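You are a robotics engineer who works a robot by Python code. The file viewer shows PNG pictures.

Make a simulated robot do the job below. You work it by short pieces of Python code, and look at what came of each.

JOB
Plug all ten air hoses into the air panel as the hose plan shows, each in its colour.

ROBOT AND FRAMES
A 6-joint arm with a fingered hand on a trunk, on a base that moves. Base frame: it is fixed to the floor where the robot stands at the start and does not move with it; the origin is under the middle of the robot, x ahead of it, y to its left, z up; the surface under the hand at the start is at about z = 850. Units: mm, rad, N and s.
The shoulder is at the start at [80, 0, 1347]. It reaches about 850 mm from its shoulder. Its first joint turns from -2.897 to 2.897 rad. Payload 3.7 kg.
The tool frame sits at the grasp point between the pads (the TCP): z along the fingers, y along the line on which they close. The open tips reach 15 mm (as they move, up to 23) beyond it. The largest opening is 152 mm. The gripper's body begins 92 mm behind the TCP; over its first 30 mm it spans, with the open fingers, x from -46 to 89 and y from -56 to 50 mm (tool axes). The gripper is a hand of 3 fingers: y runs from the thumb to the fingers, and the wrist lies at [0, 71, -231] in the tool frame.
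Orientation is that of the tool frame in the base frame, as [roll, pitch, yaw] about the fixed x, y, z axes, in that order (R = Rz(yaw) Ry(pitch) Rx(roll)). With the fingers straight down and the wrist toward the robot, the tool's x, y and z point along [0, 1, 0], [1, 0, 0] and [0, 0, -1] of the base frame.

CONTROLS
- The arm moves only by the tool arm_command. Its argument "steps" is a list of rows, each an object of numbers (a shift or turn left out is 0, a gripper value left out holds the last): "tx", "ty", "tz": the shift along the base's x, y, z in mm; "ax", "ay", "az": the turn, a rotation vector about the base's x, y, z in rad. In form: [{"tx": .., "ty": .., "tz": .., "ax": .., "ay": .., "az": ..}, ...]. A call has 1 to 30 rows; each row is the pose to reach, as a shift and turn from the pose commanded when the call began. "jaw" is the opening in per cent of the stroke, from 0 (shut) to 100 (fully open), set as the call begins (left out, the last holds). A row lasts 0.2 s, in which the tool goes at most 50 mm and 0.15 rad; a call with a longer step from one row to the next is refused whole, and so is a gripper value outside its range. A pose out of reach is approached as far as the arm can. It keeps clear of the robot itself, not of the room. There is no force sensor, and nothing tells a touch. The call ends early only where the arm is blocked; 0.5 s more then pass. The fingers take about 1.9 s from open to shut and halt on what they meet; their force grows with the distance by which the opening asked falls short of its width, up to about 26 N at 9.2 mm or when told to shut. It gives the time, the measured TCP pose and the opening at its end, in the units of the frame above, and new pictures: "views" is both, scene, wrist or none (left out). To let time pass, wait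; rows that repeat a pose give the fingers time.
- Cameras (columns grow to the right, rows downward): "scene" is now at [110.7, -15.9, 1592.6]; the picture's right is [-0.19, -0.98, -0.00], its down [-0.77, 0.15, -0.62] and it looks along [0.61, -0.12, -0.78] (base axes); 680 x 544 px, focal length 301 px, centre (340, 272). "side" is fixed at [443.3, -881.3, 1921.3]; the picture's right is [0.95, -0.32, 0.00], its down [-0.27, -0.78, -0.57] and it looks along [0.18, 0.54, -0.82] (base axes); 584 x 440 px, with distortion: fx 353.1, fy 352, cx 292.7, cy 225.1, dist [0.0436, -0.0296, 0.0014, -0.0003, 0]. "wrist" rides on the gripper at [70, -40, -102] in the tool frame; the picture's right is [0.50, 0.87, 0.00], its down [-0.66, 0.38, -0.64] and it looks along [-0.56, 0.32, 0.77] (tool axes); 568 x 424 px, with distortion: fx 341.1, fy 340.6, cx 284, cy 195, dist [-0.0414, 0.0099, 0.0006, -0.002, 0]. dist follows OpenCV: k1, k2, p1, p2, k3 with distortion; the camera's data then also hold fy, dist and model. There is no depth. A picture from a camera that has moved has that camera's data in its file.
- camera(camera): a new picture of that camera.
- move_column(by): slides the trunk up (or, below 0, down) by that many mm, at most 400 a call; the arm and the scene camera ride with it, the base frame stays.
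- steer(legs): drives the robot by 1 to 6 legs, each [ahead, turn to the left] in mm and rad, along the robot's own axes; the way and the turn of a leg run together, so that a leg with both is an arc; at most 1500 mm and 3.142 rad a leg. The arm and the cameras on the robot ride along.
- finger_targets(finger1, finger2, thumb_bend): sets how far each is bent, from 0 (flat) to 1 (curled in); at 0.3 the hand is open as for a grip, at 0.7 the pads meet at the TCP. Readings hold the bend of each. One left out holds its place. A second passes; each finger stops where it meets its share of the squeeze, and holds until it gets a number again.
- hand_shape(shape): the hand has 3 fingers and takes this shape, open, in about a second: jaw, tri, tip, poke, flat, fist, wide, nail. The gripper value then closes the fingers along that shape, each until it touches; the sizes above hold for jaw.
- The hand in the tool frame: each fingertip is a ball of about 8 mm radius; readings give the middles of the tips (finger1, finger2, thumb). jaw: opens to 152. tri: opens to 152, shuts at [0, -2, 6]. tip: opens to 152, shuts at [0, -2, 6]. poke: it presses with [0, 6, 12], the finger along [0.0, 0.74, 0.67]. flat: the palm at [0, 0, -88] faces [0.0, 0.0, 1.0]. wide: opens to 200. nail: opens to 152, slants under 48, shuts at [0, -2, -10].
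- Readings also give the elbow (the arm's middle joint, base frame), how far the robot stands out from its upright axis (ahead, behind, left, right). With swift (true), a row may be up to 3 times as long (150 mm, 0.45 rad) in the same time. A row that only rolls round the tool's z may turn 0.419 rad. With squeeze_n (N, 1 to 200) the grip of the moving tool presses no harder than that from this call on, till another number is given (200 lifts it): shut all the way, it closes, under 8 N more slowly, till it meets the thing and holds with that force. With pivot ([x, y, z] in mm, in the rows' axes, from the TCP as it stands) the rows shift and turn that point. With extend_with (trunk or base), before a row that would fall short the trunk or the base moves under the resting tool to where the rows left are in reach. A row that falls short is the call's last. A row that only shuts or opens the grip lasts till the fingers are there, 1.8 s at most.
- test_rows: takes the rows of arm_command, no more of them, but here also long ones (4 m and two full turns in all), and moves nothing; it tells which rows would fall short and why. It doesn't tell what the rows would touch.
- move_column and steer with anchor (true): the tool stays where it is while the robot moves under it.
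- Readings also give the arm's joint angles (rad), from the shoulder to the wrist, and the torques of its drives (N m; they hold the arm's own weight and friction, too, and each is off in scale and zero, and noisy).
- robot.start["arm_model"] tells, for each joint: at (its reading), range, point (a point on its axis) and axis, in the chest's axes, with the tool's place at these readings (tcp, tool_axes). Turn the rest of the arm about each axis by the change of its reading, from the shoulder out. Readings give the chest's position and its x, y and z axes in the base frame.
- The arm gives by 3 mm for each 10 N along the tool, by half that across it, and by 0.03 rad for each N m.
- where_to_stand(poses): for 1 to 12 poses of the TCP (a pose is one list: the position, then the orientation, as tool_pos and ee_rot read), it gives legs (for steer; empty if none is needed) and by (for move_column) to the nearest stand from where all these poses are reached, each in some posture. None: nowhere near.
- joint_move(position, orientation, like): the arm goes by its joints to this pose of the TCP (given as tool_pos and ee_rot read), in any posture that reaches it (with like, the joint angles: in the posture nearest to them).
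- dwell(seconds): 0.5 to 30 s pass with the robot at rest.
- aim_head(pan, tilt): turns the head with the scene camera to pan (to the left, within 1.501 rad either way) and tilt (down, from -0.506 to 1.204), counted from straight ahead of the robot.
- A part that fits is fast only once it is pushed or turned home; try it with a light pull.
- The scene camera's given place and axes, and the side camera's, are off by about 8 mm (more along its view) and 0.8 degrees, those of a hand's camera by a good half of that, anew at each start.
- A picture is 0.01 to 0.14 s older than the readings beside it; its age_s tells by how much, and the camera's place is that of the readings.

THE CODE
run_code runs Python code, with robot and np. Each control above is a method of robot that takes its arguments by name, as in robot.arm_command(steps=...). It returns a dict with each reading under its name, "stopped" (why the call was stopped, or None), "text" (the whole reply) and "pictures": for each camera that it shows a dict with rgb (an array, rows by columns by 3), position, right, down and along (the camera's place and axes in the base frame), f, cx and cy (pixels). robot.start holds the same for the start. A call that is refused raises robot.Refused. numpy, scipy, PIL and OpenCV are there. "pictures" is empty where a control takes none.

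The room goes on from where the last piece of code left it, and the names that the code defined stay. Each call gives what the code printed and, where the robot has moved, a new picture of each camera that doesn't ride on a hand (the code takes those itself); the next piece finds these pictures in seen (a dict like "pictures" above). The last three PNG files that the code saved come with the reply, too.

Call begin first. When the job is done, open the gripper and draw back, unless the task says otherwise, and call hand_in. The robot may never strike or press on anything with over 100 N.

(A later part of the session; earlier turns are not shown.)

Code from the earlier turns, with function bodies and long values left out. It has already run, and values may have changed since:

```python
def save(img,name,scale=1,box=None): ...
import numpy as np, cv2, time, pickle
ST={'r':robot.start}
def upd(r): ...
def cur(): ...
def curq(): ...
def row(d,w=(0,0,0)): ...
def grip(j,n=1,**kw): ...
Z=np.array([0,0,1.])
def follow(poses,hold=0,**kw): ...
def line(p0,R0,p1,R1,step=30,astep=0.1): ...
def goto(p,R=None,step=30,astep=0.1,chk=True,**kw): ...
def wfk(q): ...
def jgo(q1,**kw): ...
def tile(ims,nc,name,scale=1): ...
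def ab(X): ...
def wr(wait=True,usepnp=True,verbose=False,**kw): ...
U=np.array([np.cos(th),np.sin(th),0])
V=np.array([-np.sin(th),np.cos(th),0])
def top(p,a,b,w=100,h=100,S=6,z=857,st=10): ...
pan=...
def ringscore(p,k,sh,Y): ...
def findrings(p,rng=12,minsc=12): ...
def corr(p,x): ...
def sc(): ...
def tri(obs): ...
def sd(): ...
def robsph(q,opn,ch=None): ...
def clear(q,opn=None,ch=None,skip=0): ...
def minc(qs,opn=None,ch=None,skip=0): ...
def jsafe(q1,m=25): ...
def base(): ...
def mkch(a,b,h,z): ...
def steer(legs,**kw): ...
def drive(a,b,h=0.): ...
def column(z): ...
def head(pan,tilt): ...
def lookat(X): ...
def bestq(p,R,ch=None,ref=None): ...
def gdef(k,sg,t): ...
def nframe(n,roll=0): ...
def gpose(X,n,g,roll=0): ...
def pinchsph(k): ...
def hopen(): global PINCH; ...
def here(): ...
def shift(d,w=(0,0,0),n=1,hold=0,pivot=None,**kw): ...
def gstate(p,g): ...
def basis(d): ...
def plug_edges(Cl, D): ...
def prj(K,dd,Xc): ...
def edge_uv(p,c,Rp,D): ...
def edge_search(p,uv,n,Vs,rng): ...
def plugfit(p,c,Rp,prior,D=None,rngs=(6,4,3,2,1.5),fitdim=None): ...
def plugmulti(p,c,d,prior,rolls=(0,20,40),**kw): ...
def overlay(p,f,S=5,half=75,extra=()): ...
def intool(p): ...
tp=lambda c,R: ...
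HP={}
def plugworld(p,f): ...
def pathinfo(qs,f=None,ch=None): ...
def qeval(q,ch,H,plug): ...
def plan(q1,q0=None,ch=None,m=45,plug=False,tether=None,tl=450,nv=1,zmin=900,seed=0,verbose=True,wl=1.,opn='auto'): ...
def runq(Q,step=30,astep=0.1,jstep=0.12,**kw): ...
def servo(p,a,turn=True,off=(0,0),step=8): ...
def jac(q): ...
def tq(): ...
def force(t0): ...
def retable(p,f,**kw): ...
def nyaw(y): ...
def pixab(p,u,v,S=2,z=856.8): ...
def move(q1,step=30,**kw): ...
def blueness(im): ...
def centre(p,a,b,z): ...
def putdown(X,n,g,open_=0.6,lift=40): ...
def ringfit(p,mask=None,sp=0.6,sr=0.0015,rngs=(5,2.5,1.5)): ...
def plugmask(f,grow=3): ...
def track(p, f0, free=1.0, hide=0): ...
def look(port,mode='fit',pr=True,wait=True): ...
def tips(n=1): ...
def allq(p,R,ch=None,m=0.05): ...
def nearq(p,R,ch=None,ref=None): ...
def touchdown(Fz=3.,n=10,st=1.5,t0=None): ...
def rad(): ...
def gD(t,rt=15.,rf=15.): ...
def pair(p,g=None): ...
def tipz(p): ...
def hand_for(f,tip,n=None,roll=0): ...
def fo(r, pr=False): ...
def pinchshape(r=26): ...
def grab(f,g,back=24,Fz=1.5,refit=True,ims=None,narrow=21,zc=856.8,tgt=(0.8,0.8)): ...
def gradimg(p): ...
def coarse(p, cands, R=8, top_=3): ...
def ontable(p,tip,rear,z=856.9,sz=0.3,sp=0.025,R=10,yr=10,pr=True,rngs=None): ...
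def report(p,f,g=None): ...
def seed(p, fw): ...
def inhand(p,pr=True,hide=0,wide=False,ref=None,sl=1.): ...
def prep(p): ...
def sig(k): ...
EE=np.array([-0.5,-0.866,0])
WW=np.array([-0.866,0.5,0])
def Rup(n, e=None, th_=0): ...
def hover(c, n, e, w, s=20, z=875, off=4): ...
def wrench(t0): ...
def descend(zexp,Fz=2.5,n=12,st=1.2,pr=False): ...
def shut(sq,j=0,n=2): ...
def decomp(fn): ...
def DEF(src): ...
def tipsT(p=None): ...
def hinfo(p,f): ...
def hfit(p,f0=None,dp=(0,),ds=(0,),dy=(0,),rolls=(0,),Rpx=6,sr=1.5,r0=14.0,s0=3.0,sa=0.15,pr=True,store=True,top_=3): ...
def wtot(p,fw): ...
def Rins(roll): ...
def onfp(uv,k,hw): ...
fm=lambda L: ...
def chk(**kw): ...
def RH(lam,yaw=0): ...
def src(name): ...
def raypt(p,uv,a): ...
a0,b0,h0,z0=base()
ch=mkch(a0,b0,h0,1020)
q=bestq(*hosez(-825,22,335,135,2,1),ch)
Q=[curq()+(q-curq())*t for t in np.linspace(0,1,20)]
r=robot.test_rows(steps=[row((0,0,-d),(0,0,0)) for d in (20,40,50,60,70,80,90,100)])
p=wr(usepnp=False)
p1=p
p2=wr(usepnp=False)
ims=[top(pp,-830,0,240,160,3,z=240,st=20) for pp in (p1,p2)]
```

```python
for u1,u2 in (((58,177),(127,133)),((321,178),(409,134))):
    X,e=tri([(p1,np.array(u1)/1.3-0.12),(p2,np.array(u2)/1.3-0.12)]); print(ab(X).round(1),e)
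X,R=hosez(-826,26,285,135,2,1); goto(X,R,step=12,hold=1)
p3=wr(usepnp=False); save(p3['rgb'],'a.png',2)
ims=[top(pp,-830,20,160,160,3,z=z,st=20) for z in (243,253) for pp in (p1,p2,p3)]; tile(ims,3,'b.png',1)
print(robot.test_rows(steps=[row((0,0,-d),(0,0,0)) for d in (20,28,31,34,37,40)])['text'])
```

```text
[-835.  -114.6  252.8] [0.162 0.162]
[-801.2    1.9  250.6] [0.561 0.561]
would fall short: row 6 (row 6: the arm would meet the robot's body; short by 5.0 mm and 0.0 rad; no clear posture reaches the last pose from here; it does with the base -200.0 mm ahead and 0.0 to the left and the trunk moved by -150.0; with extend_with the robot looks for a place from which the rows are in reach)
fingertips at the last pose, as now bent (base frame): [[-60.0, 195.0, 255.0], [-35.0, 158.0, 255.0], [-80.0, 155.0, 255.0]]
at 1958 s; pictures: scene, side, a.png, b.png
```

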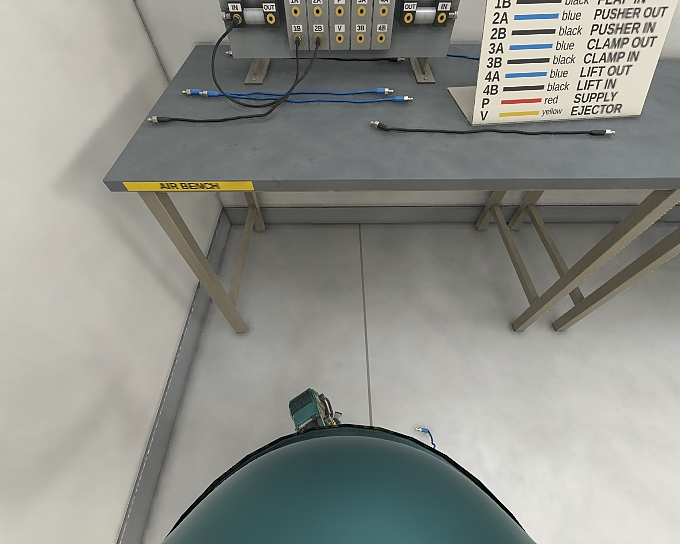

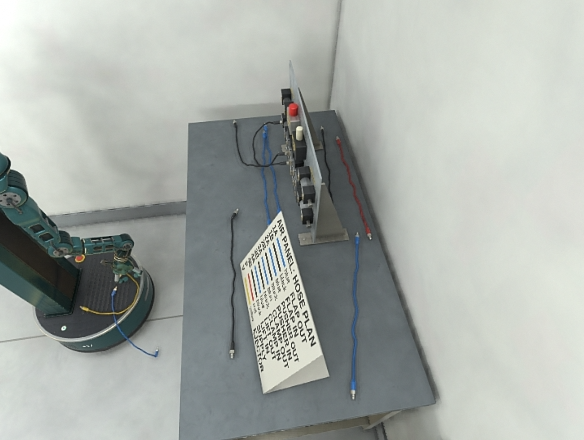

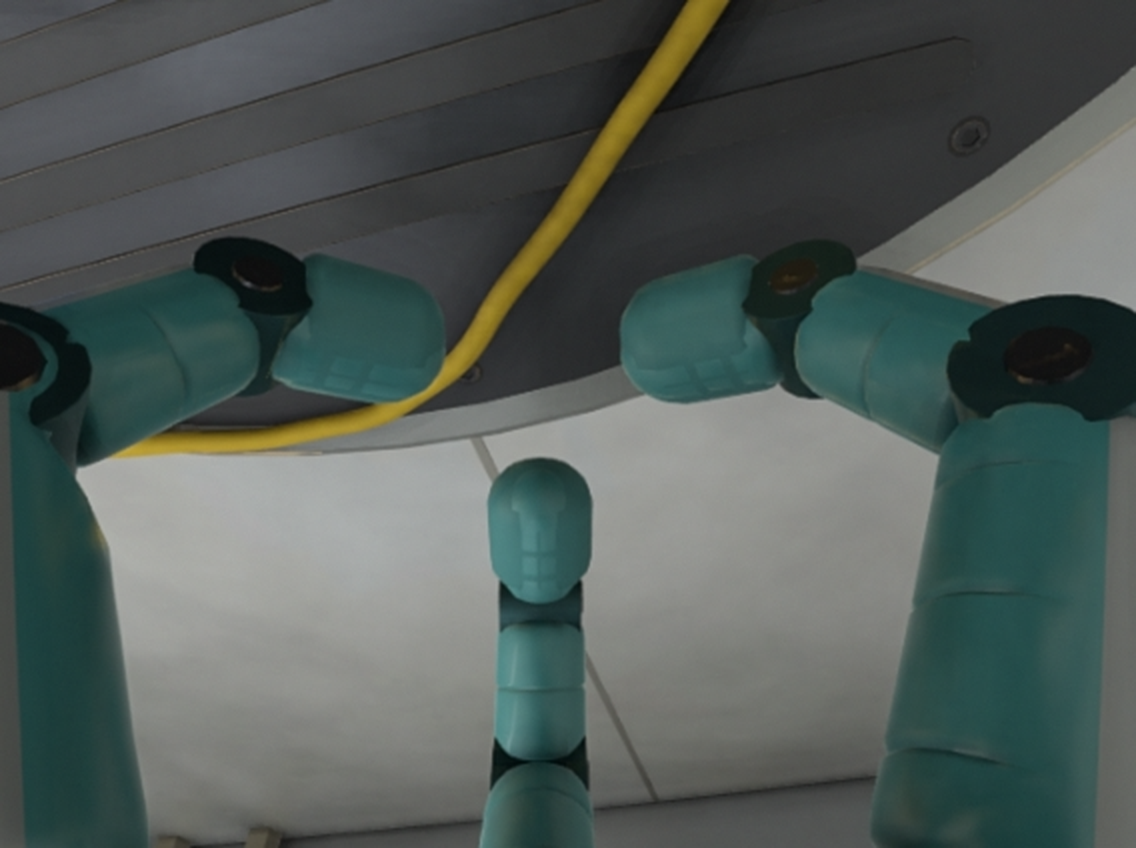

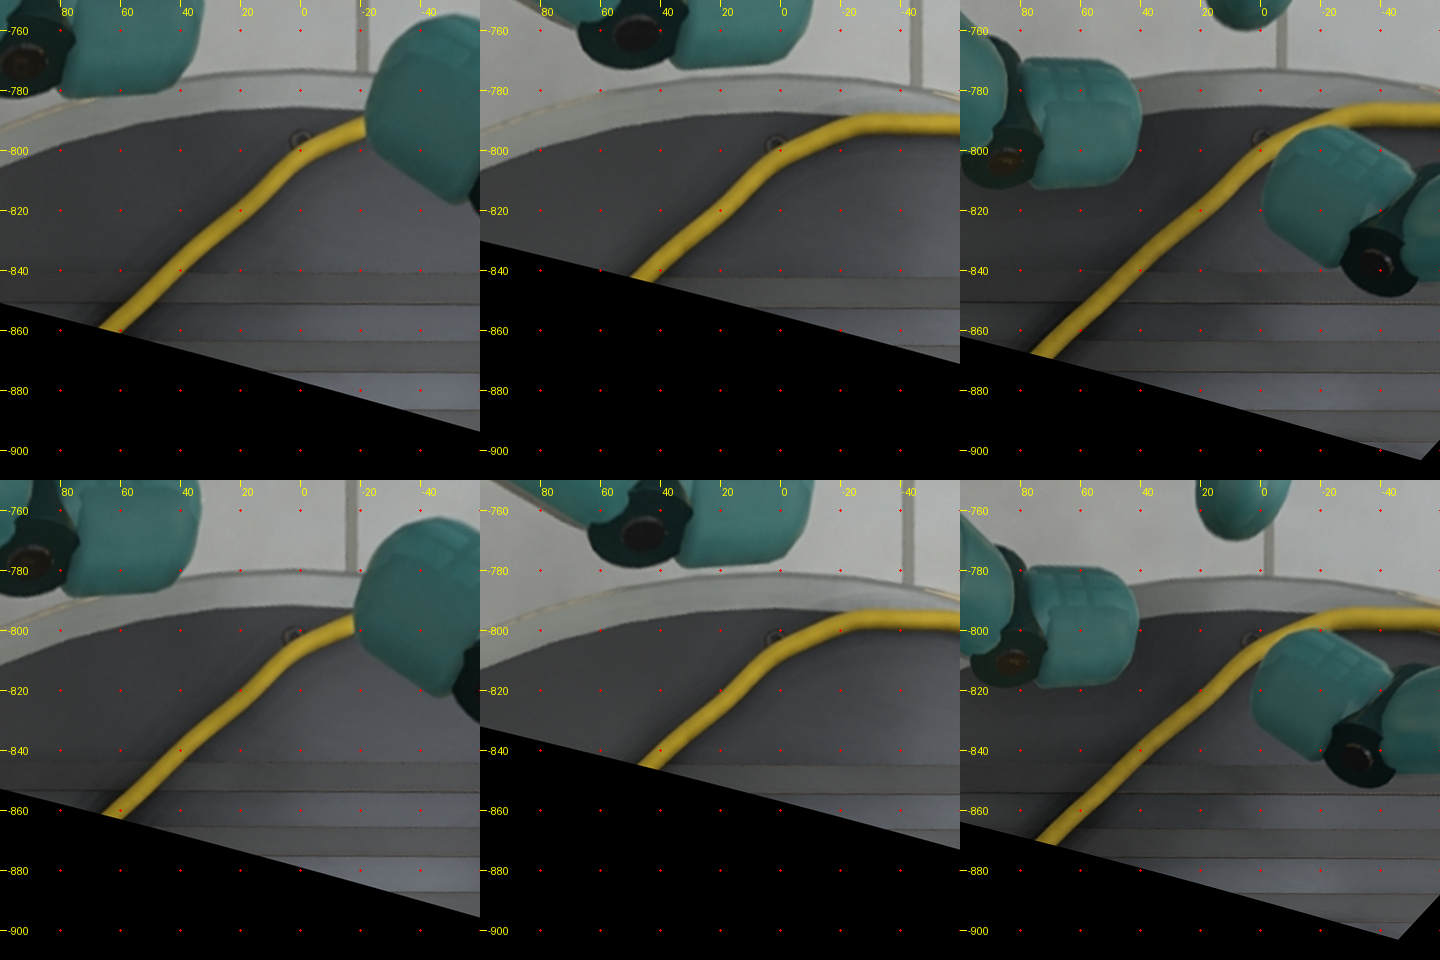

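```python
X,R=hosez(-829,27,262,135,2,1); goto(X,R,step=8,hold=1); upd(robot.dwell(seconds=0.5)); t0=tq()
for dz in (5,3,2,1.5,1,1):
    if 'fall short' in robot.test_rows(steps=[row((0,0,-dz),(0,0,0))])['text']: print('limit'); break
    shift((0,0,-dz),hold=2); F=force(t0); print(cur()[0][2].round(1),F.round(1))
    if F[2]<-2: break
shut(5,n=6); shift((0,0,10),n=2,hold=1); shut(12,n=4); shift((0,0,20),n=3,hold=1)
p=wr(usepnp=False); save(p['rgb'],'a.png',2); print(ST['r']['opening'])
```

```text
256.2 [-0.1 -0.1 -0.1]
252.5 [-0.1 -0.2 -0.1]
252.4 [-0.1 -0.  -0.2]
250.4 [-0.1 -0.   0.7]
250.2 [-0.1  0.  -0.3]
250.2 [-0.  -0.1 -1. ]
opening 0.1 [[6.4, 2.4, -9.6], [-6.2, 2.9, -7.6], [-0.4, -9.7, -8.5]]
opening 0.1 [[4.6, 2.8, -8.9], [-5.0, 2.7, -9.1], [0.2, -7.3, -9.2]]
0.1
at 1970 s; pictures: scene, side, a.png
```

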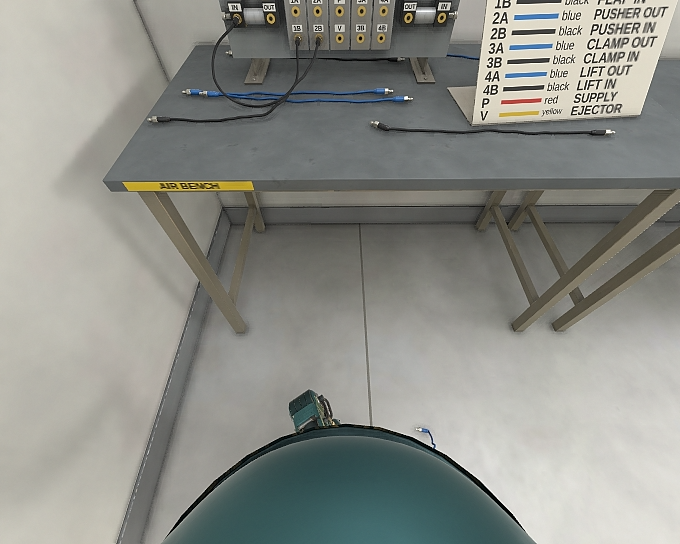

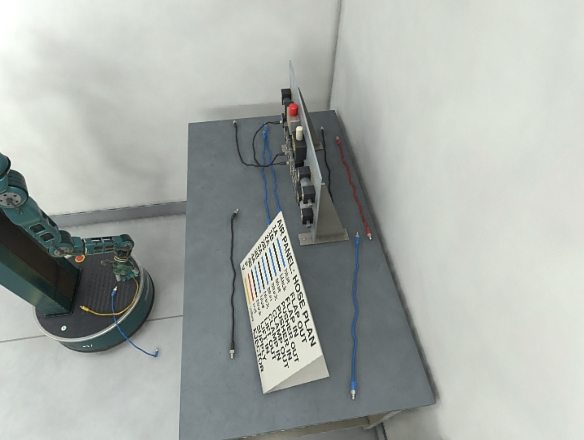

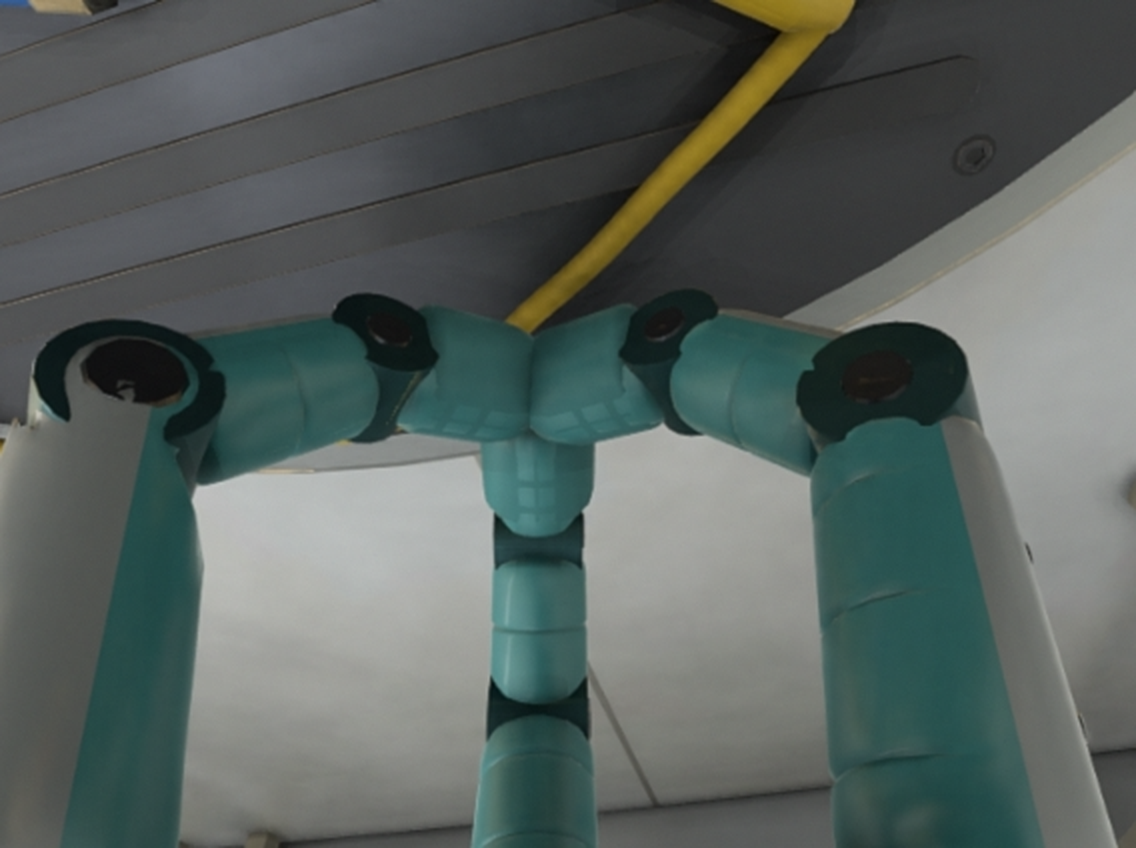

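```python
grip(24); shift((0,0,30),n=3)
DEF('''
def pposes(tip,rear,g,s=22,z0=256.9,zs=(25,-7)):
    t=AB(tip[0],tip[1],z0); d=t-AB(rear[0],rear[1],z0); d/=np.linalg.norm(d); c=t-14*d; e,w=GRIPS[g]
    return [hover(c,d,e,w,s=s,z=z0+z,off=5) for z in zs]
''')
a0,b0,h0,z0=base()
for nm,tip,rear in (('yel',(-904,43),(-888,90)),('blue',(-908,3),(-921,-48))):
  for g in 'AB':
    for zt in (980,1018,1050,1080):
        ch=mkch(a0,b0,h0,zt); qs=[bestq(*x,ch) for x in pposes(tip,rear,g,16)]
        if any(q is None for q in qs): continue
        print(nm,g,zt,[round(qm(q),2) for q in qs],[round(selfclr(q,24,ch)) for q in qs],qs[1].round(2))
p=wr(usepnp=False); save(p['rgb'],'a.png',2)
```

```text
yel A 980 [np.float64(-0.27), np.float64(-0.2)] [-23, -11] [-0.89 -0.56  1.45 -0.51 -0.22 -2.52]
yel A 1018 [np.float64(-0.19), np.float64(-0.11)] [-8, 8] [-0.89 -0.47  1.21 -1.16 -0.12 -1.86]
yel A 1050 [np.float64(-0.11), np.float64(-0.05)] [8, 30] [-0.89 -0.36  0.94 -2.36 -0.15 -0.65]
yel A 1080 [np.float64(-0.06), np.float64(0.03)] [29, 67] [-0.89 -0.19  0.54 -2.83 -0.36 -0.17]
yel B 980 [np.float64(-0.16), np.float64(-0.1)] [-54, -35] [-0.03 -0.46  1.42  0.74 -1.21  1.04]
yel B 1018 [np.float64(-0.09), np.float64(-0.01)] [-30, -4] [-0.03 -0.37  1.17  0.79 -1.1   0.92]
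yel B 1050 [np.float64(-0.01), np.float64(0.1)] [-4, 32] [-0.03 -0.26  0.9   0.86 -0.99  0.78]
blue A 980 [np.float64(-0.12), np.float64(-0.06)] [-36, -17] [-0.27 -0.42  1.4  -0.33 -1.61 -0.44]
blue A 1018 [np.float64(-0.04), np.float64(0.04)] [-13, 12] [-0.27 -0.32  1.15 -0.34 -1.46 -0.39]
blue A 1050 [np.float64(0.04), np.float64(0.14)] [12, 48] [-0.27 -0.22  0.87 -0.35 -1.3  -0.33]
blue B 980 [np.float64(-0.22), np.float64(-0.16)] [-12, 0] [-0.91 -0.52  1.44 -0.55 -1.41 -0.71]
blue B 1018 [np.float64(-0.14), np.float64(-0.06)] [3, 19] [-0.91 -0.42  1.19 -0.57 -1.28 -0.63]
blue B 1050 [np.float64(-0.06), np.float64(0.05)] [19, 41] [-0.91 -0.31  0.93 -0.61 -1.15 -0.53]
blue B 1080 [np.float64(0.04), np.float64(0.03)] [39, 78] [-0.91 -0.14  0.5  -0.69 -0.95 -0.36]
at 1973 s; pictures: scene, side, a.png
```

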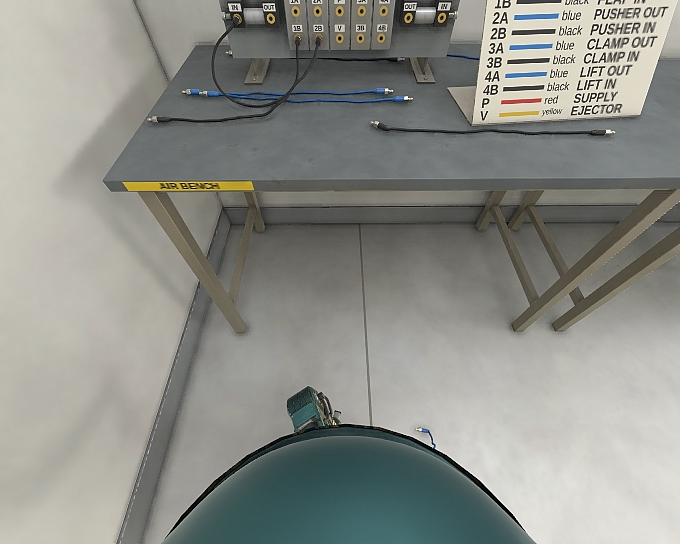

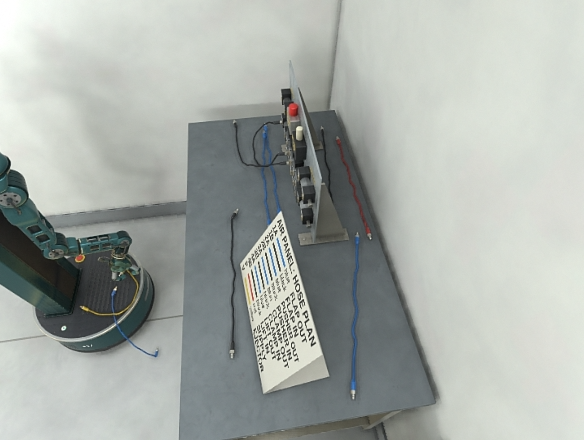

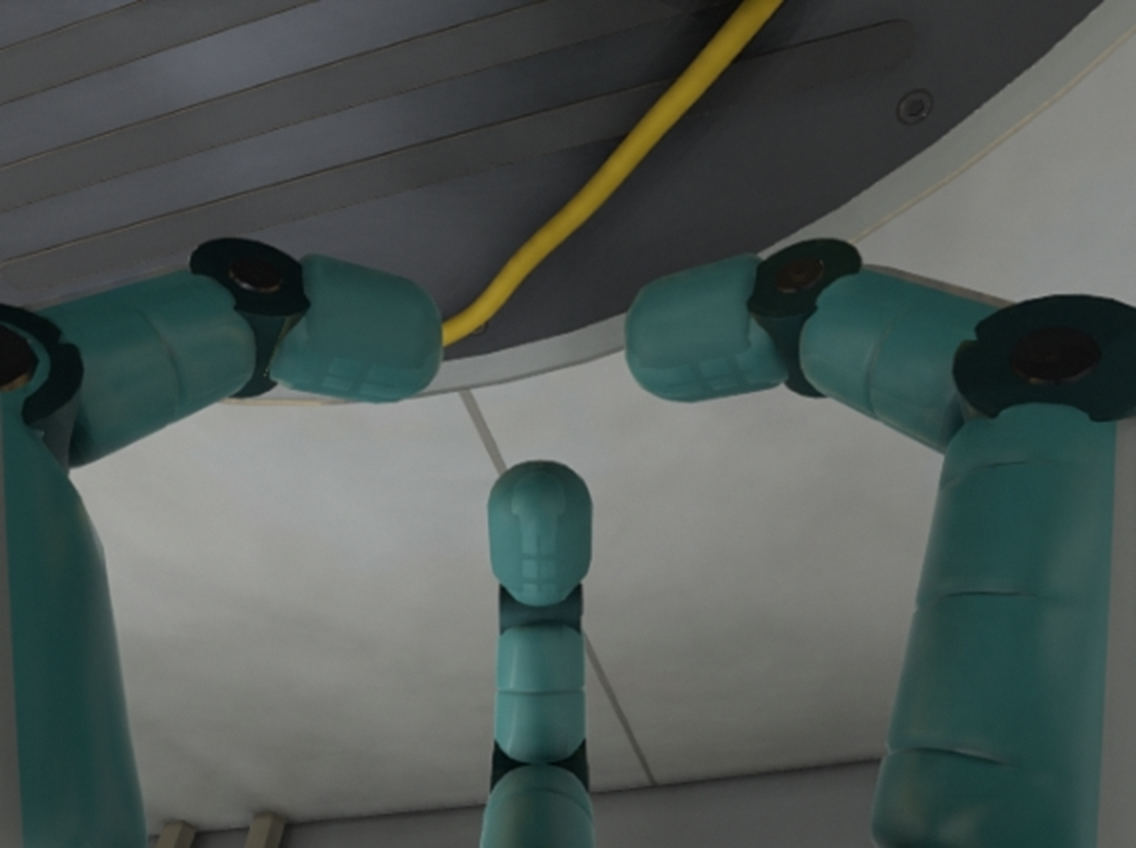

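```python
GRIPS['C']=(EE,WW); GRIPS['D']=(np.array([0.5,-0.866,0]),np.array([0.866,0.5,0])); GRIPS['E']=(np.array([1.,0,0]),np.array([0,-1.,0])); GRIPS['F']=(np.array([-1.,0,0]),np.array([0,-1.,0]))
tip,rear=(-904,43),(-888,90)
for g in 'CDEF':
    for zt in (1018,1050,1070):
        ch=mkch(a0,b0,h0,zt); ps=pposes(tip,rear,g,16); qs=[bestq(*x,ch) for x in ps]
        if any(q is None for q in qs): continue
        ww=ps[0][1]@GRIPS[g][1]
        print(g,zt,'single at %.0f'%np.degrees(np.arctan2(ww@V,ww@U)),[round(qm(q),2) for q in qs],[round(selfclr(q,24,ch)) for q in qs],qs[1].round(2))
```

```text
C 1018 single at -19 [np.float64(0.14), np.float64(0.22)] [56, 76] [-0.8  -0.14  1.02  0.05 -1.57  0.06]
C 1050 single at -19 [np.float64(0.22), np.float64(0.13)] [76, 100] [-0.8  -0.01  0.67  0.05 -1.36  0.05]
D 1018 single at 161 [np.float64(0.1), np.float64(0.18)] [64, 74] [-1.18 -0.18  1.05 -0.37 -1.48 -0.44]
D 1050 single at 161 [np.float64(0.18), np.float64(0.17)] [74, 90] [-1.18 -0.06  0.73 -0.38 -1.3  -0.37]
E 1018 single at -19 [np.float64(-0.04), np.float64(0.04)] [79, 79] [-1.63 -0.32  1.15 -0.69 -1.22 -0.81]
E 1050 single at -19 [np.float64(0.04), np.float64(0.15)] [79, 79] [-1.63 -0.21  0.87 -0.74 -1.09 -0.69]
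E 1070 single at -19 [np.float64(0.1), np.float64(0.09)] [79, 79] [-1.63 -0.1   0.6  -0.8  -0.98 -0.56]
F 1018 single at 161 [np.float64(0.09), np.float64(0.17)] [29, 55] [-0.32 -0.19  1.06  0.4  -1.47  0.48]
F 1050 single at 161 [np.float64(0.17), np.float64(0.18)] [55, 94] [-0.32 -0.07  0.74  0.42 -1.29  0.4 ]
at 1973 s; pictures: none, as the robot has not moved
```

```python
column(1035)
X,R=pposes(tip,rear,'C',16)[0]
L=line(*cur(),X+20*Z,R,15,0.07)+line(X+20*Z,R,X,R,10,0.07)
follow(L); upd(robot.dwell(seconds=0.5))
p=wr(usepnp=False); fw=ontable(p,tip,rear,z=256.9,sz=1.0,R=14,yr=15); HP['g']='C'
tile([fw['ov'],top(p,-890,60,150,150,4,z=257,st=20)],2,'a.png',1); save(p['rgb'],'b.png',1.5)
```

```text
table plug c [-895.7   59.4  259. ] yaw -122.0 pitch -1.4 score 0.51 n 53 [0.72, 0.37, 0.6, 0.36]
at 1976 s; pictures: scene, side, a.png, b.png
```

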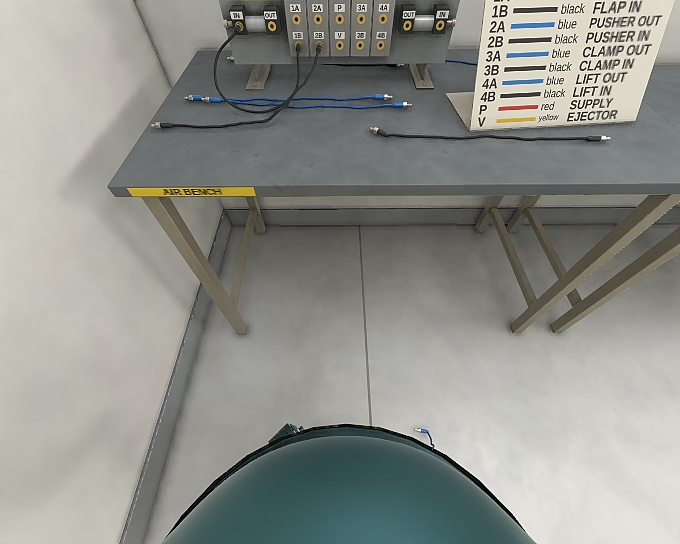

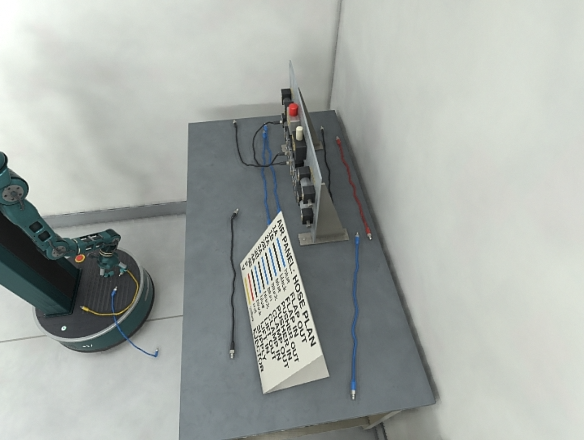

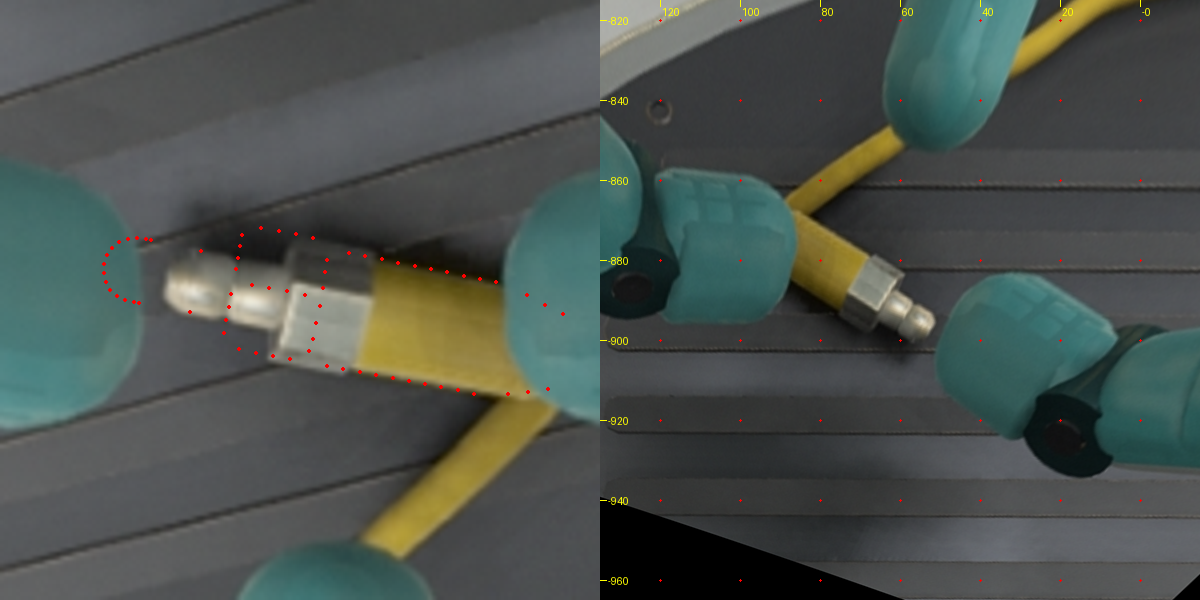

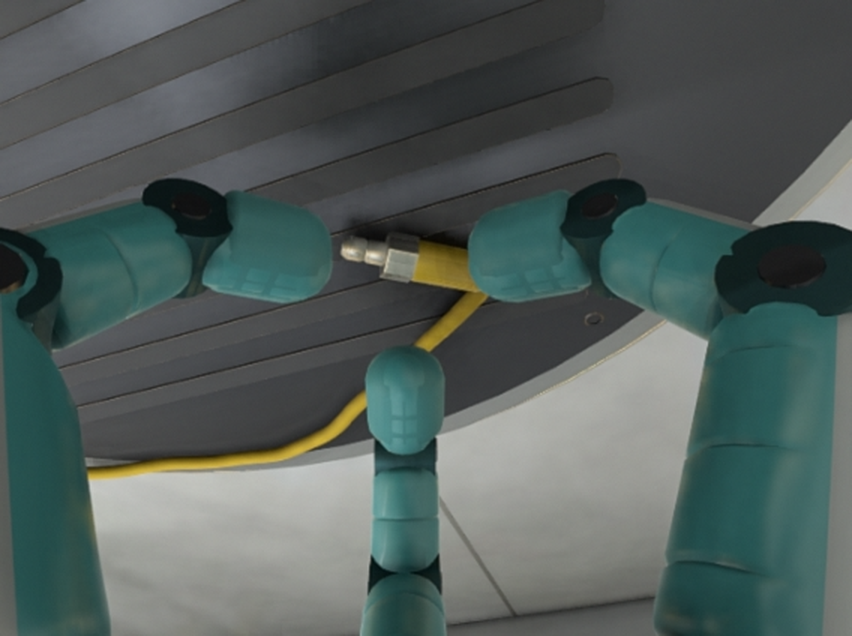

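```python
fw=ontable(p,(-898,52),(-871,96),z=256.9,sz=0.6,R=4,yr=5)
DEF('''
def deckpick(fw,g,s,zt=249.0,op=None):
    e,w=GRIPS[g]; HP['e']=e; HP['w']=w; HP['g']=g
    if op: grip(op)
    X,R=hover(fw['c'],nyaw(fw['yaw']),e,w,s=s,z=zt+22,off=5); goto(X,R,step=12)
    X[2]=zt+11; goto(X,R,step=6,hold=1); upd(robot.dwell(seconds=0.5)); t0=tq(); z=zt+11
    for dz in (4,2.5,1.5,1,1,1,1):
        if 'fall short' in robot.test_rows(steps=[row((0,0,-dz),(0,0,0))])['text']: print('limit'); break
        shift((0,0,-dz),hold=2); F=force(t0); z-=dz
        if F[2]<-1.8: break
    print('z',z,cur()[0][2].round(1),F.round(1))
    shut(5,n=5); p=wr(usepnp=False); f=wtot(p,fw)
    shift((0,0,8),n=2,hold=1); shut(12,n=4); shut(20,n=4); shift((0,0,12),n=2,hold=1)
    p=wr(usepnp=False); f=hfit(p,f,dp=(-4,0,4),ds=(-2,0,2),dy=(-8,-4,0,4,8),rolls=(0,15,30,45),r0=12.5,sr=2.5); HP['f']=f
    return p,f
''')
p,f=deckpick(fw,'C',15,op=21); tile([fw['ov']],1,'a.png',0.7); save(p['rgb'],'b.png',1.5)
```

```text
table plug c [-890.4   63.7  256.3] yaw -120.4 pitch -2.4 score 0.67 n 65 [0.65, 0.6, 0.75, 0.0]
z 248.0 249.9 [ 0.3  0.  -0.2]
opening 14.8 [[6.7, 4.4, -9.3], [-18.0, 10.1, -10.1], [0.2, -17.7, -11.2]]
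opening 12.9 [[7.1, 3.7, -10.2], [-18.0, 10.1, -10.1], [0.1, -10.9, -14.1]]
opening 11.7 [[5.5, 3.5, -10.5], [-18.0, 10.1, -10.1], [0.5, -9.5, -14.9]]
hand: pivot 3.5 side 2.4 s 16.1 out 4.3 offw 4.0 | tips s [22.9 15.9  9.6] r [11.2 12.7 15.7] score 0.42 n 19 [0.99, 0.98, 0.71, 0.75]
at 1993 s; pictures: scene, side, a.png, b.png
```

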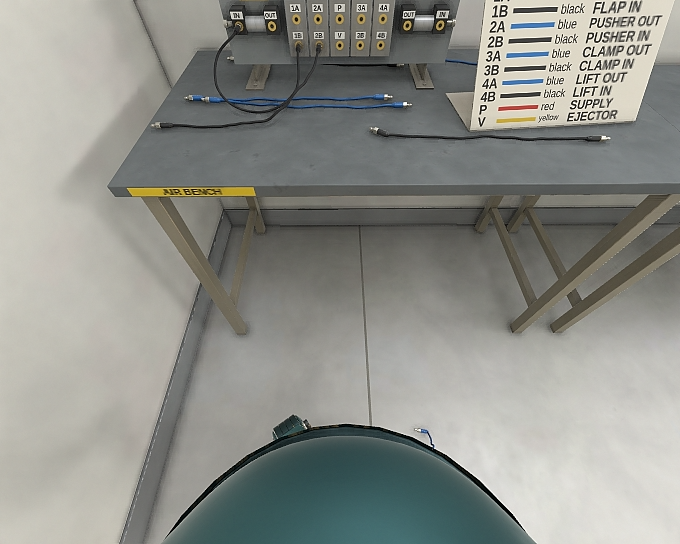

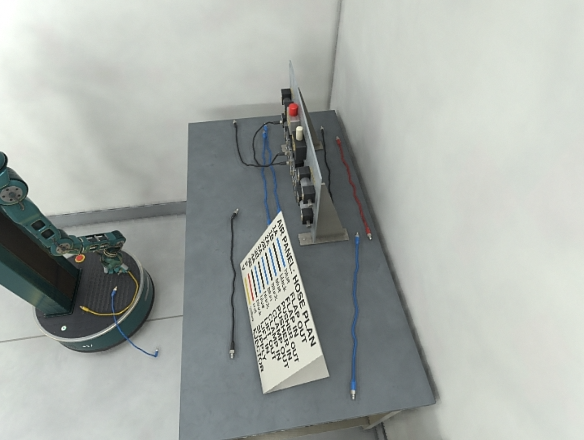

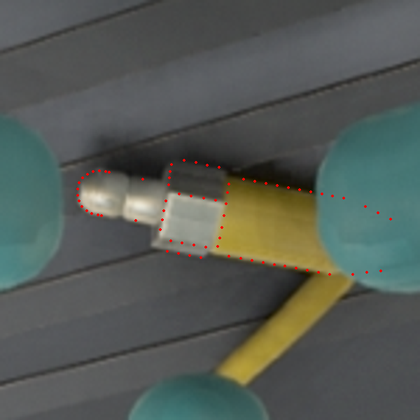

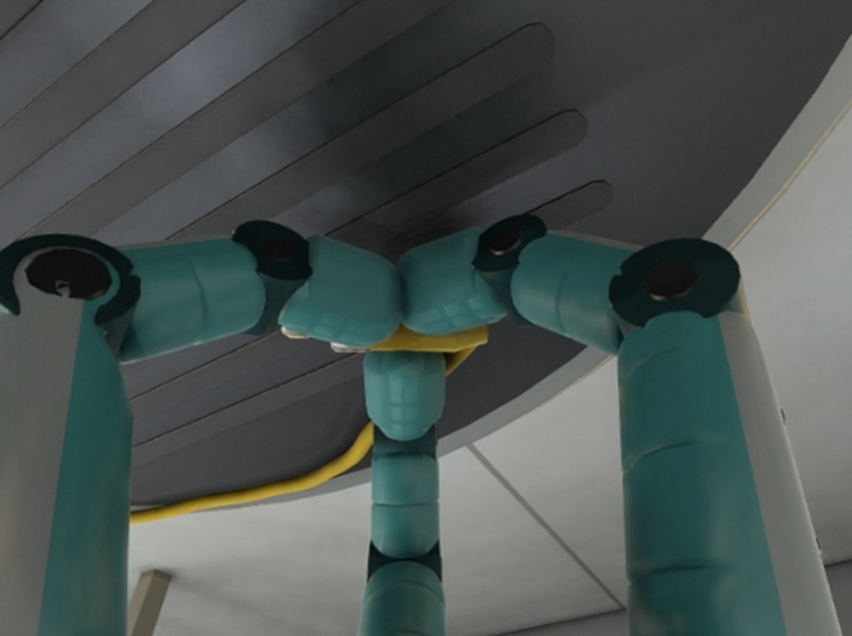

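```python
shift(70*U+30*Z,n=8,hold=1); ims=[]
for z in (1200,1350,1478):
    column(z); ims.append(sd()['rgb'][150:400,0:220]); print(ST['r']['opening'])
tile(ims,3,'a.png',2.2); p=wr(usepnp=False); save(p['rgb'],'b.png',1.5); print(ab(cur()[0]),curq().round(2))
```

```text
11.7
11.7
11.7
[-817.379   78.478  745.7  ] [-0.5  -0.03  1.09 -0.01 -1.75 -0.02]
at 2003 s; pictures: scene, side, a.png, b.png
```

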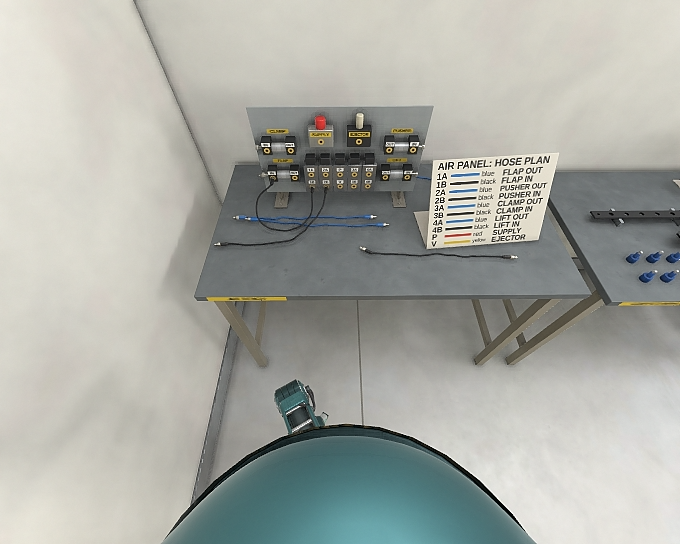

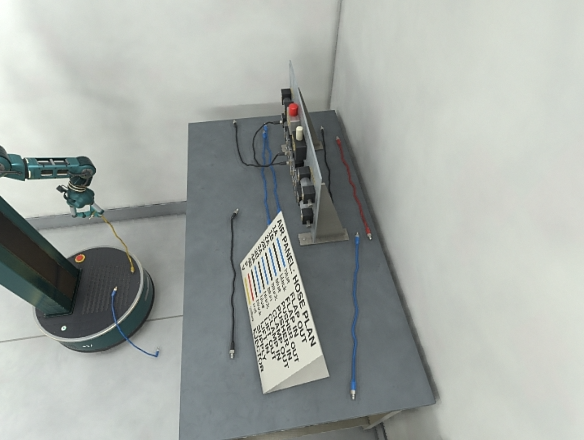

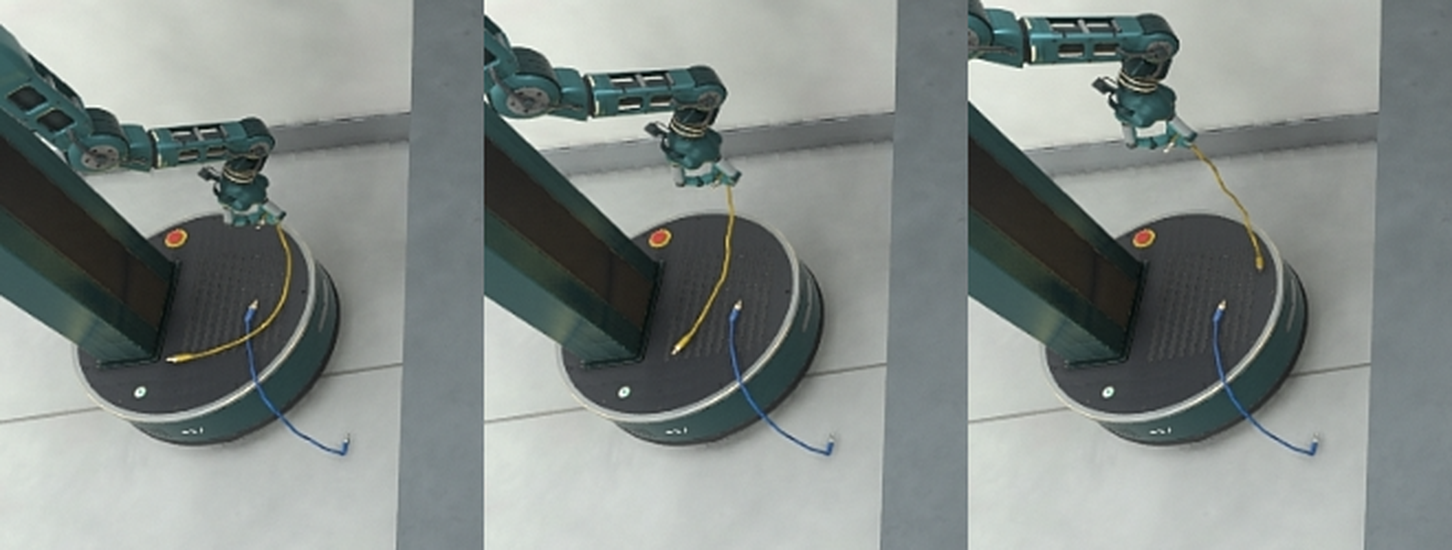

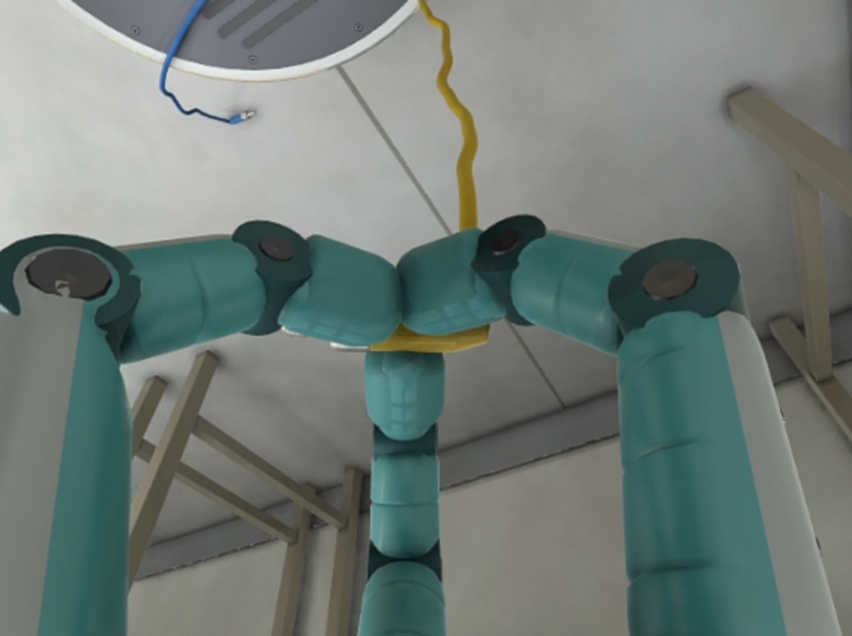

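```python
DEF('''
def Rplug(e,w,d,zdir):
    d=d/np.linalg.norm(d); z=zdir-d*(zdir@d); z/=np.linalg.norm(z)
    return np.c_[d,z,np.cross(d,z)]@np.c_[e,EZ_,np.cross(e,EZ_)].T
def laypath(e,far,yaw,Rtop,Rend,L=520,dragd=50,n=8,zend=858):
    d=nyaw(np.radians(yaw)); P0=AB(far[0],far[1],0); w=logR(Rend@Rtop.T); out=[]
    for t in np.linspace(0,1,n+1):
        h=(L+35)*(1-t); x=(L+dragd)*t**0.9
        out.append((P0+d*x+Z*(zend+h),rv(w*t)@Rtop))
    return out
''')
e,w=GRIPS['C']; res=[]
for A in (-680,-740,-800):
  ch=mkch(A,0,0,1478)
  for yend in (60,90,120):
    Rend=Rplug(e,w,nyaw(np.radians(yend)),-Z)
    for az in (-60,-30,0,30,60,90):
      for up in (30,60,90):
        for sg in (1,-1):
            zd_=nyaw(np.radians(az))+0.1*Z; side=np.cross(Z,nyaw(np.radians(az)))*sg
            Rtop=Rplug(e,w,Z*np.sin(np.radians(up))+side*np.cos(np.radians(up)),zd_)
            ps=laypath(e,(-300,-260),90,Rtop,Rend)
            q0=bestq(*ps[0],ch)
            if q0 is None or qm(q0)<0.03 or bestq(*ps[-1],ch) is None: continue
            ok,qs=via(ps[1:],step=40,astep=0.15,go=False,ch=ch,q0=q0,start=ps[0],pr=False)
            if ok: res.append((round(min(qm(q) for q in qs),2),A,yend,az,up,sg,q0.round(2),qs[-1].round(2)))
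for r_ in sorted(res,key=lambda r:-r[0])[:12]: print(r_)
```

```text
(np.float64(0.3), -740, 90, 60, 60, 1, array([ 1.09,  0.76,  1.26,  2.43, -1.62,  2.24]), array([-0.65,  0.38,  0.99,  0.37, -0.75,  2.56]))
(np.float64(0.22), -740, 90, 60, 90, 1, array([ 1.12,  0.72,  1.41,  2.17, -1.42,  2.78]), array([-0.65,  0.38,  0.99,  0.37, -0.75,  2.56]))
(np.float64(0.22), -740, 90, 60, 90, -1, array([ 1.12,  0.72,  1.41,  2.17, -1.42,  2.78]), array([-0.65,  0.38,  0.99,  0.37, -0.75,  2.56]))
(np.float64(0.22), -740, 120, 30, 30, 1, array([ 1.15,  0.54,  1.69,  2.36, -1.48,  1.68]), array([-0.59,  0.48,  0.82,  0.69, -0.99,  1.86]))
(np.float64(0.22), -740, 120, 30, 60, 1, array([ 1.16,  0.45,  1.86,  2.18, -1.16,  2.2 ]), array([-0.59,  0.48,  0.82,  0.69, -0.99,  1.86]))
(np.float64(0.22), -740, 120, 60, 90, 1, array([ 1.12,  0.72,  1.41,  2.17, -1.42,  2.78]), array([-0.59,  0.48,  0.82,  0.69, -0.99,  1.86]))
(np.float64(0.22), -740, 120, 60, 90, -1, array([ 1.12,  0.72,  1.41,  2.17, -1.42,  2.78]), array([-0.59,  0.48,  0.82,  0.69, -0.99,  1.86]))
(np.float64(0.19), -740, 120, 60, 60, 1, array([ 1.09,  0.76,  1.26,  2.43, -1.62,  2.24]), array([-0.59,  0.48,  0.82,  0.69, -0.99,  1.86]))
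(np.float64(0.18), -740, 120, 30, 90, 1, array([ 1.18,  0.42,  1.99,  1.83, -0.98,  2.89]), array([-0.59,  0.48,  0.82,  0.69, -0.99,  1.86]))
(np.float64(0.18), -740, 120, 30, 90, -1, array([ 1.18,  0.42,  1.99,  1.83, -0.98,  2.89]), array([-0.59,  0.48,  0.82,  0.69, -0.99,  1.86]))
(np.float64(0.17), -740, 90, 30, 60, 1, array([ 1.16,  0.45,  1.86,  2.18, -1.16,  2.2 ]), array([-0.65,  0.38,  0.99,  0.37, -0.75,  2.56]))
(np.float64(0.15), -740, 90, 30, 30, 1, array([ 1.15,  0.54,  1.69,  2.36, -1.48,  1.68]), array([-0.65,  0.38,  0.99,  0.37, -0.75,  2.56]))
at 2003 s; pictures: none, as the robot has not moved
```

```python
ch=mkch(-740,0,0,1478); Rend=Rplug(e,w,nyaw(np.radians(90)),-Z)
Rtop=Rplug(e,w,Z*np.sin(np.radians(60))+np.cross(Z,nyaw(np.radians(60)))*0.5,nyaw(np.radians(60))+0.1*Z)
LP=laypath(e,(-300,-260),90,Rtop,Rend); qt=bestq(LP[0][0]+12*Z,LP[0][1],ch)
q0=curq(); Q=[q0+(qt-q0)*t for t in np.linspace(0,1,9)]
for q in Q:
    X,R=wfk(q); print(ab(X).round(0),'zdir',pan(R[:,2]).round(2),'plug',pan(R@e).round(2),round(selfclr(q)),round(min(clear(q,12).values())))
assert max(wfk(q)[1][2,2] for q in Q)<0.45 and min(selfclr(q) for q in Q)>20 and max(ab(wfk(q)[0])[0] for q in Q)<-480
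runq(np.array(Q),step=14) ; upd(robot.dwell(seconds=2)); print(ST['r']['opening'],ab(cur()[0]))
```

```text
[-817.   79.  746.] zdir [-0.  0. -1.] plug [-0.51 -0.86 -0.  ] 106 310
[-737.  117.  774.] zdir [ 0.09  0.12 -0.99] plug [-0.88 -0.45 -0.13] 140 262
[-648.  124.  822.] zdir [ 0.17  0.21 -0.96] plug [-0.98  0.08 -0.15] 176 190
[-563.  100.  889.] zdir [ 0.24  0.32 -0.92] plug [-0.84  0.54 -0.03] 209 125
[-494.   48.  975.] zdir [ 0.33  0.46 -0.82] plug [-0.58  0.79  0.2 ] 234 128
[-454.  -25. 1080.] zdir [ 0.45  0.59 -0.67] plug [-0.36  0.8   0.47] 249 214
[-455. -111. 1197.] zdir [ 0.55  0.7  -0.45] plug [-0.27  0.66  0.7 ] 250 331
[-505. -194. 1317.] zdir [ 0.6   0.78 -0.2 ] plug [-0.31  0.45  0.84] 241 449
[-602. -260. 1426.] zdir [0.54 0.84 0.02] plug [-0.43  0.25  0.87] 227 525
Traceback (most recent call last):
  File "code308", line 7, in <module>
    assert max(wfk(q)[1][2,2] for q in Q)<0.45 and min(selfclr(q) for q in Q)>20 and max(ab(wfk(q)[0])[0] for q in Q)<-480
           ^^^^^^^^^^^^^^^^^^^^^^^^^^^^^^^^^^^^^^^^^^^^^^^^^^^^^^^^^^^^^^^^^^^^^^^^^^^^^^^^^^^^^^^^^^^^^^^^^^^^^^^^^^^^^^^
AssertionError
at 2003 s; pictures: none, as the robot has not moved
```

```python
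Q=[q0+(qt-q0)*t+np.sin(np.pi*t)*np.array([0,-0.3,0.35,0,0,0]) for t in np.linspace(0,1,9)]
for q in Q:
    X,R=wfk(q); print(ab(X).round(0),'zdir',pan(R[:,2]).round(2),round(selfclr(q)),round(qm(q),2))
assert max(wfk(q)[1][2,2] for q in Q)<0.45 and min(selfclr(q) for q in Q)>20 and max(ab(wfk(q)[0])[0] for q in Q)<-480
runq(np.array(Q),step=14) ; upd(robot.dwell(seconds=2)); print(ST['r']['opening'],ab(cur()[0]))
```

```text
[-817.   79.  746.] zdir [-0.  0. -1.] 106 0.26
[-767.  108.  774.] zdir [ 0.11  0.12 -0.99] 103 0.28
[-708.  118.  819.] zdir [ 0.2   0.22 -0.96] 105 0.3
[-642.  108.  879.] zdir [ 0.28  0.32 -0.91] 117 0.31
[-578.   74.  957.] zdir [ 0.37  0.45 -0.81] 141 0.33
[-526.   13. 1053.] zdir [ 0.48  0.58 -0.66] 173 0.35
[-502.  -72. 1167.] zdir [ 0.57  0.69 -0.45] 203 0.37
[-524. -170. 1295.] zdir [ 0.6   0.78 -0.2 ] 219 0.39
[-602. -260. 1426.] zdir [0.54 0.84 0.02] 227 0.41
11.7 [-602.206 -260.705 1425.8  ]
at 2022 s; pictures: scene, side
```

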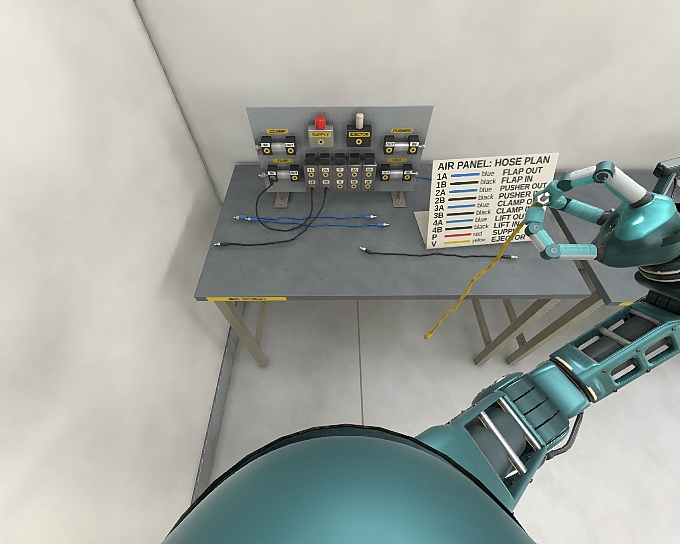

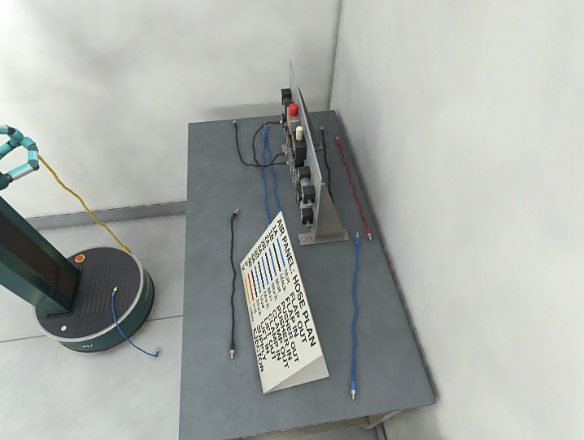

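```python
X,e_=tri([(sc(),np.array((428,337.))),(sd(),np.array((129.5,251.5)))]); print(ab(X).round(0),e_)
toa(-890,False); toa(-740,False); upd(robot.dwell(seconds=3)); print(base(),ab(cur()[0]))
```

```text
[-580. -241.  906.] [3.051 3.051]
(np.float64(-738.2693637353907), np.float64(-0.26058255298411265), np.float64(-0.006249843217239981), np.float64(1480.3)) [-299.727 -261.634 1424.5  ]
at 2032 s; pictures: scene, side
```

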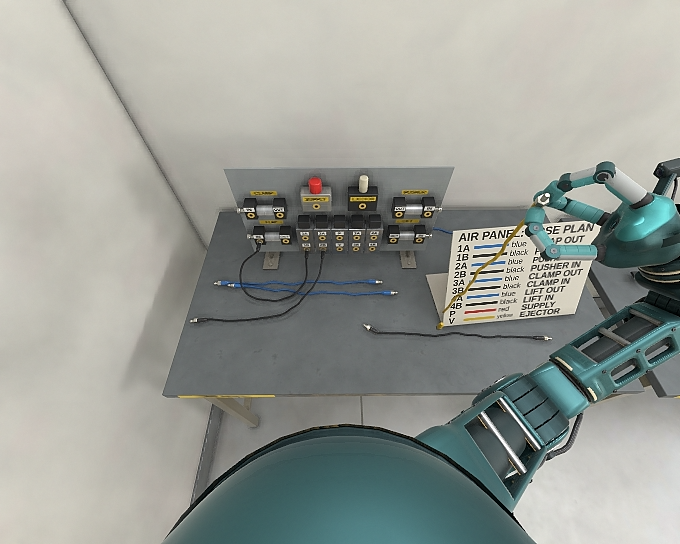

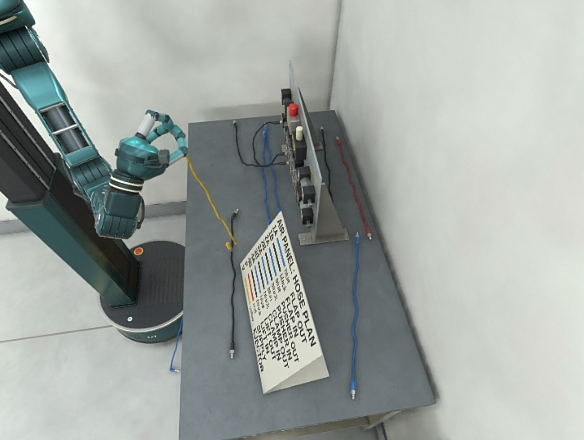

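```python
s_=sd(); c_=sc()
tile([s_['rgb'][215:275,200:260],c_['rgb'][295:355,410:470]],2,'a.png',9)
```

```text
at 2034 s; pictures: a.png
```

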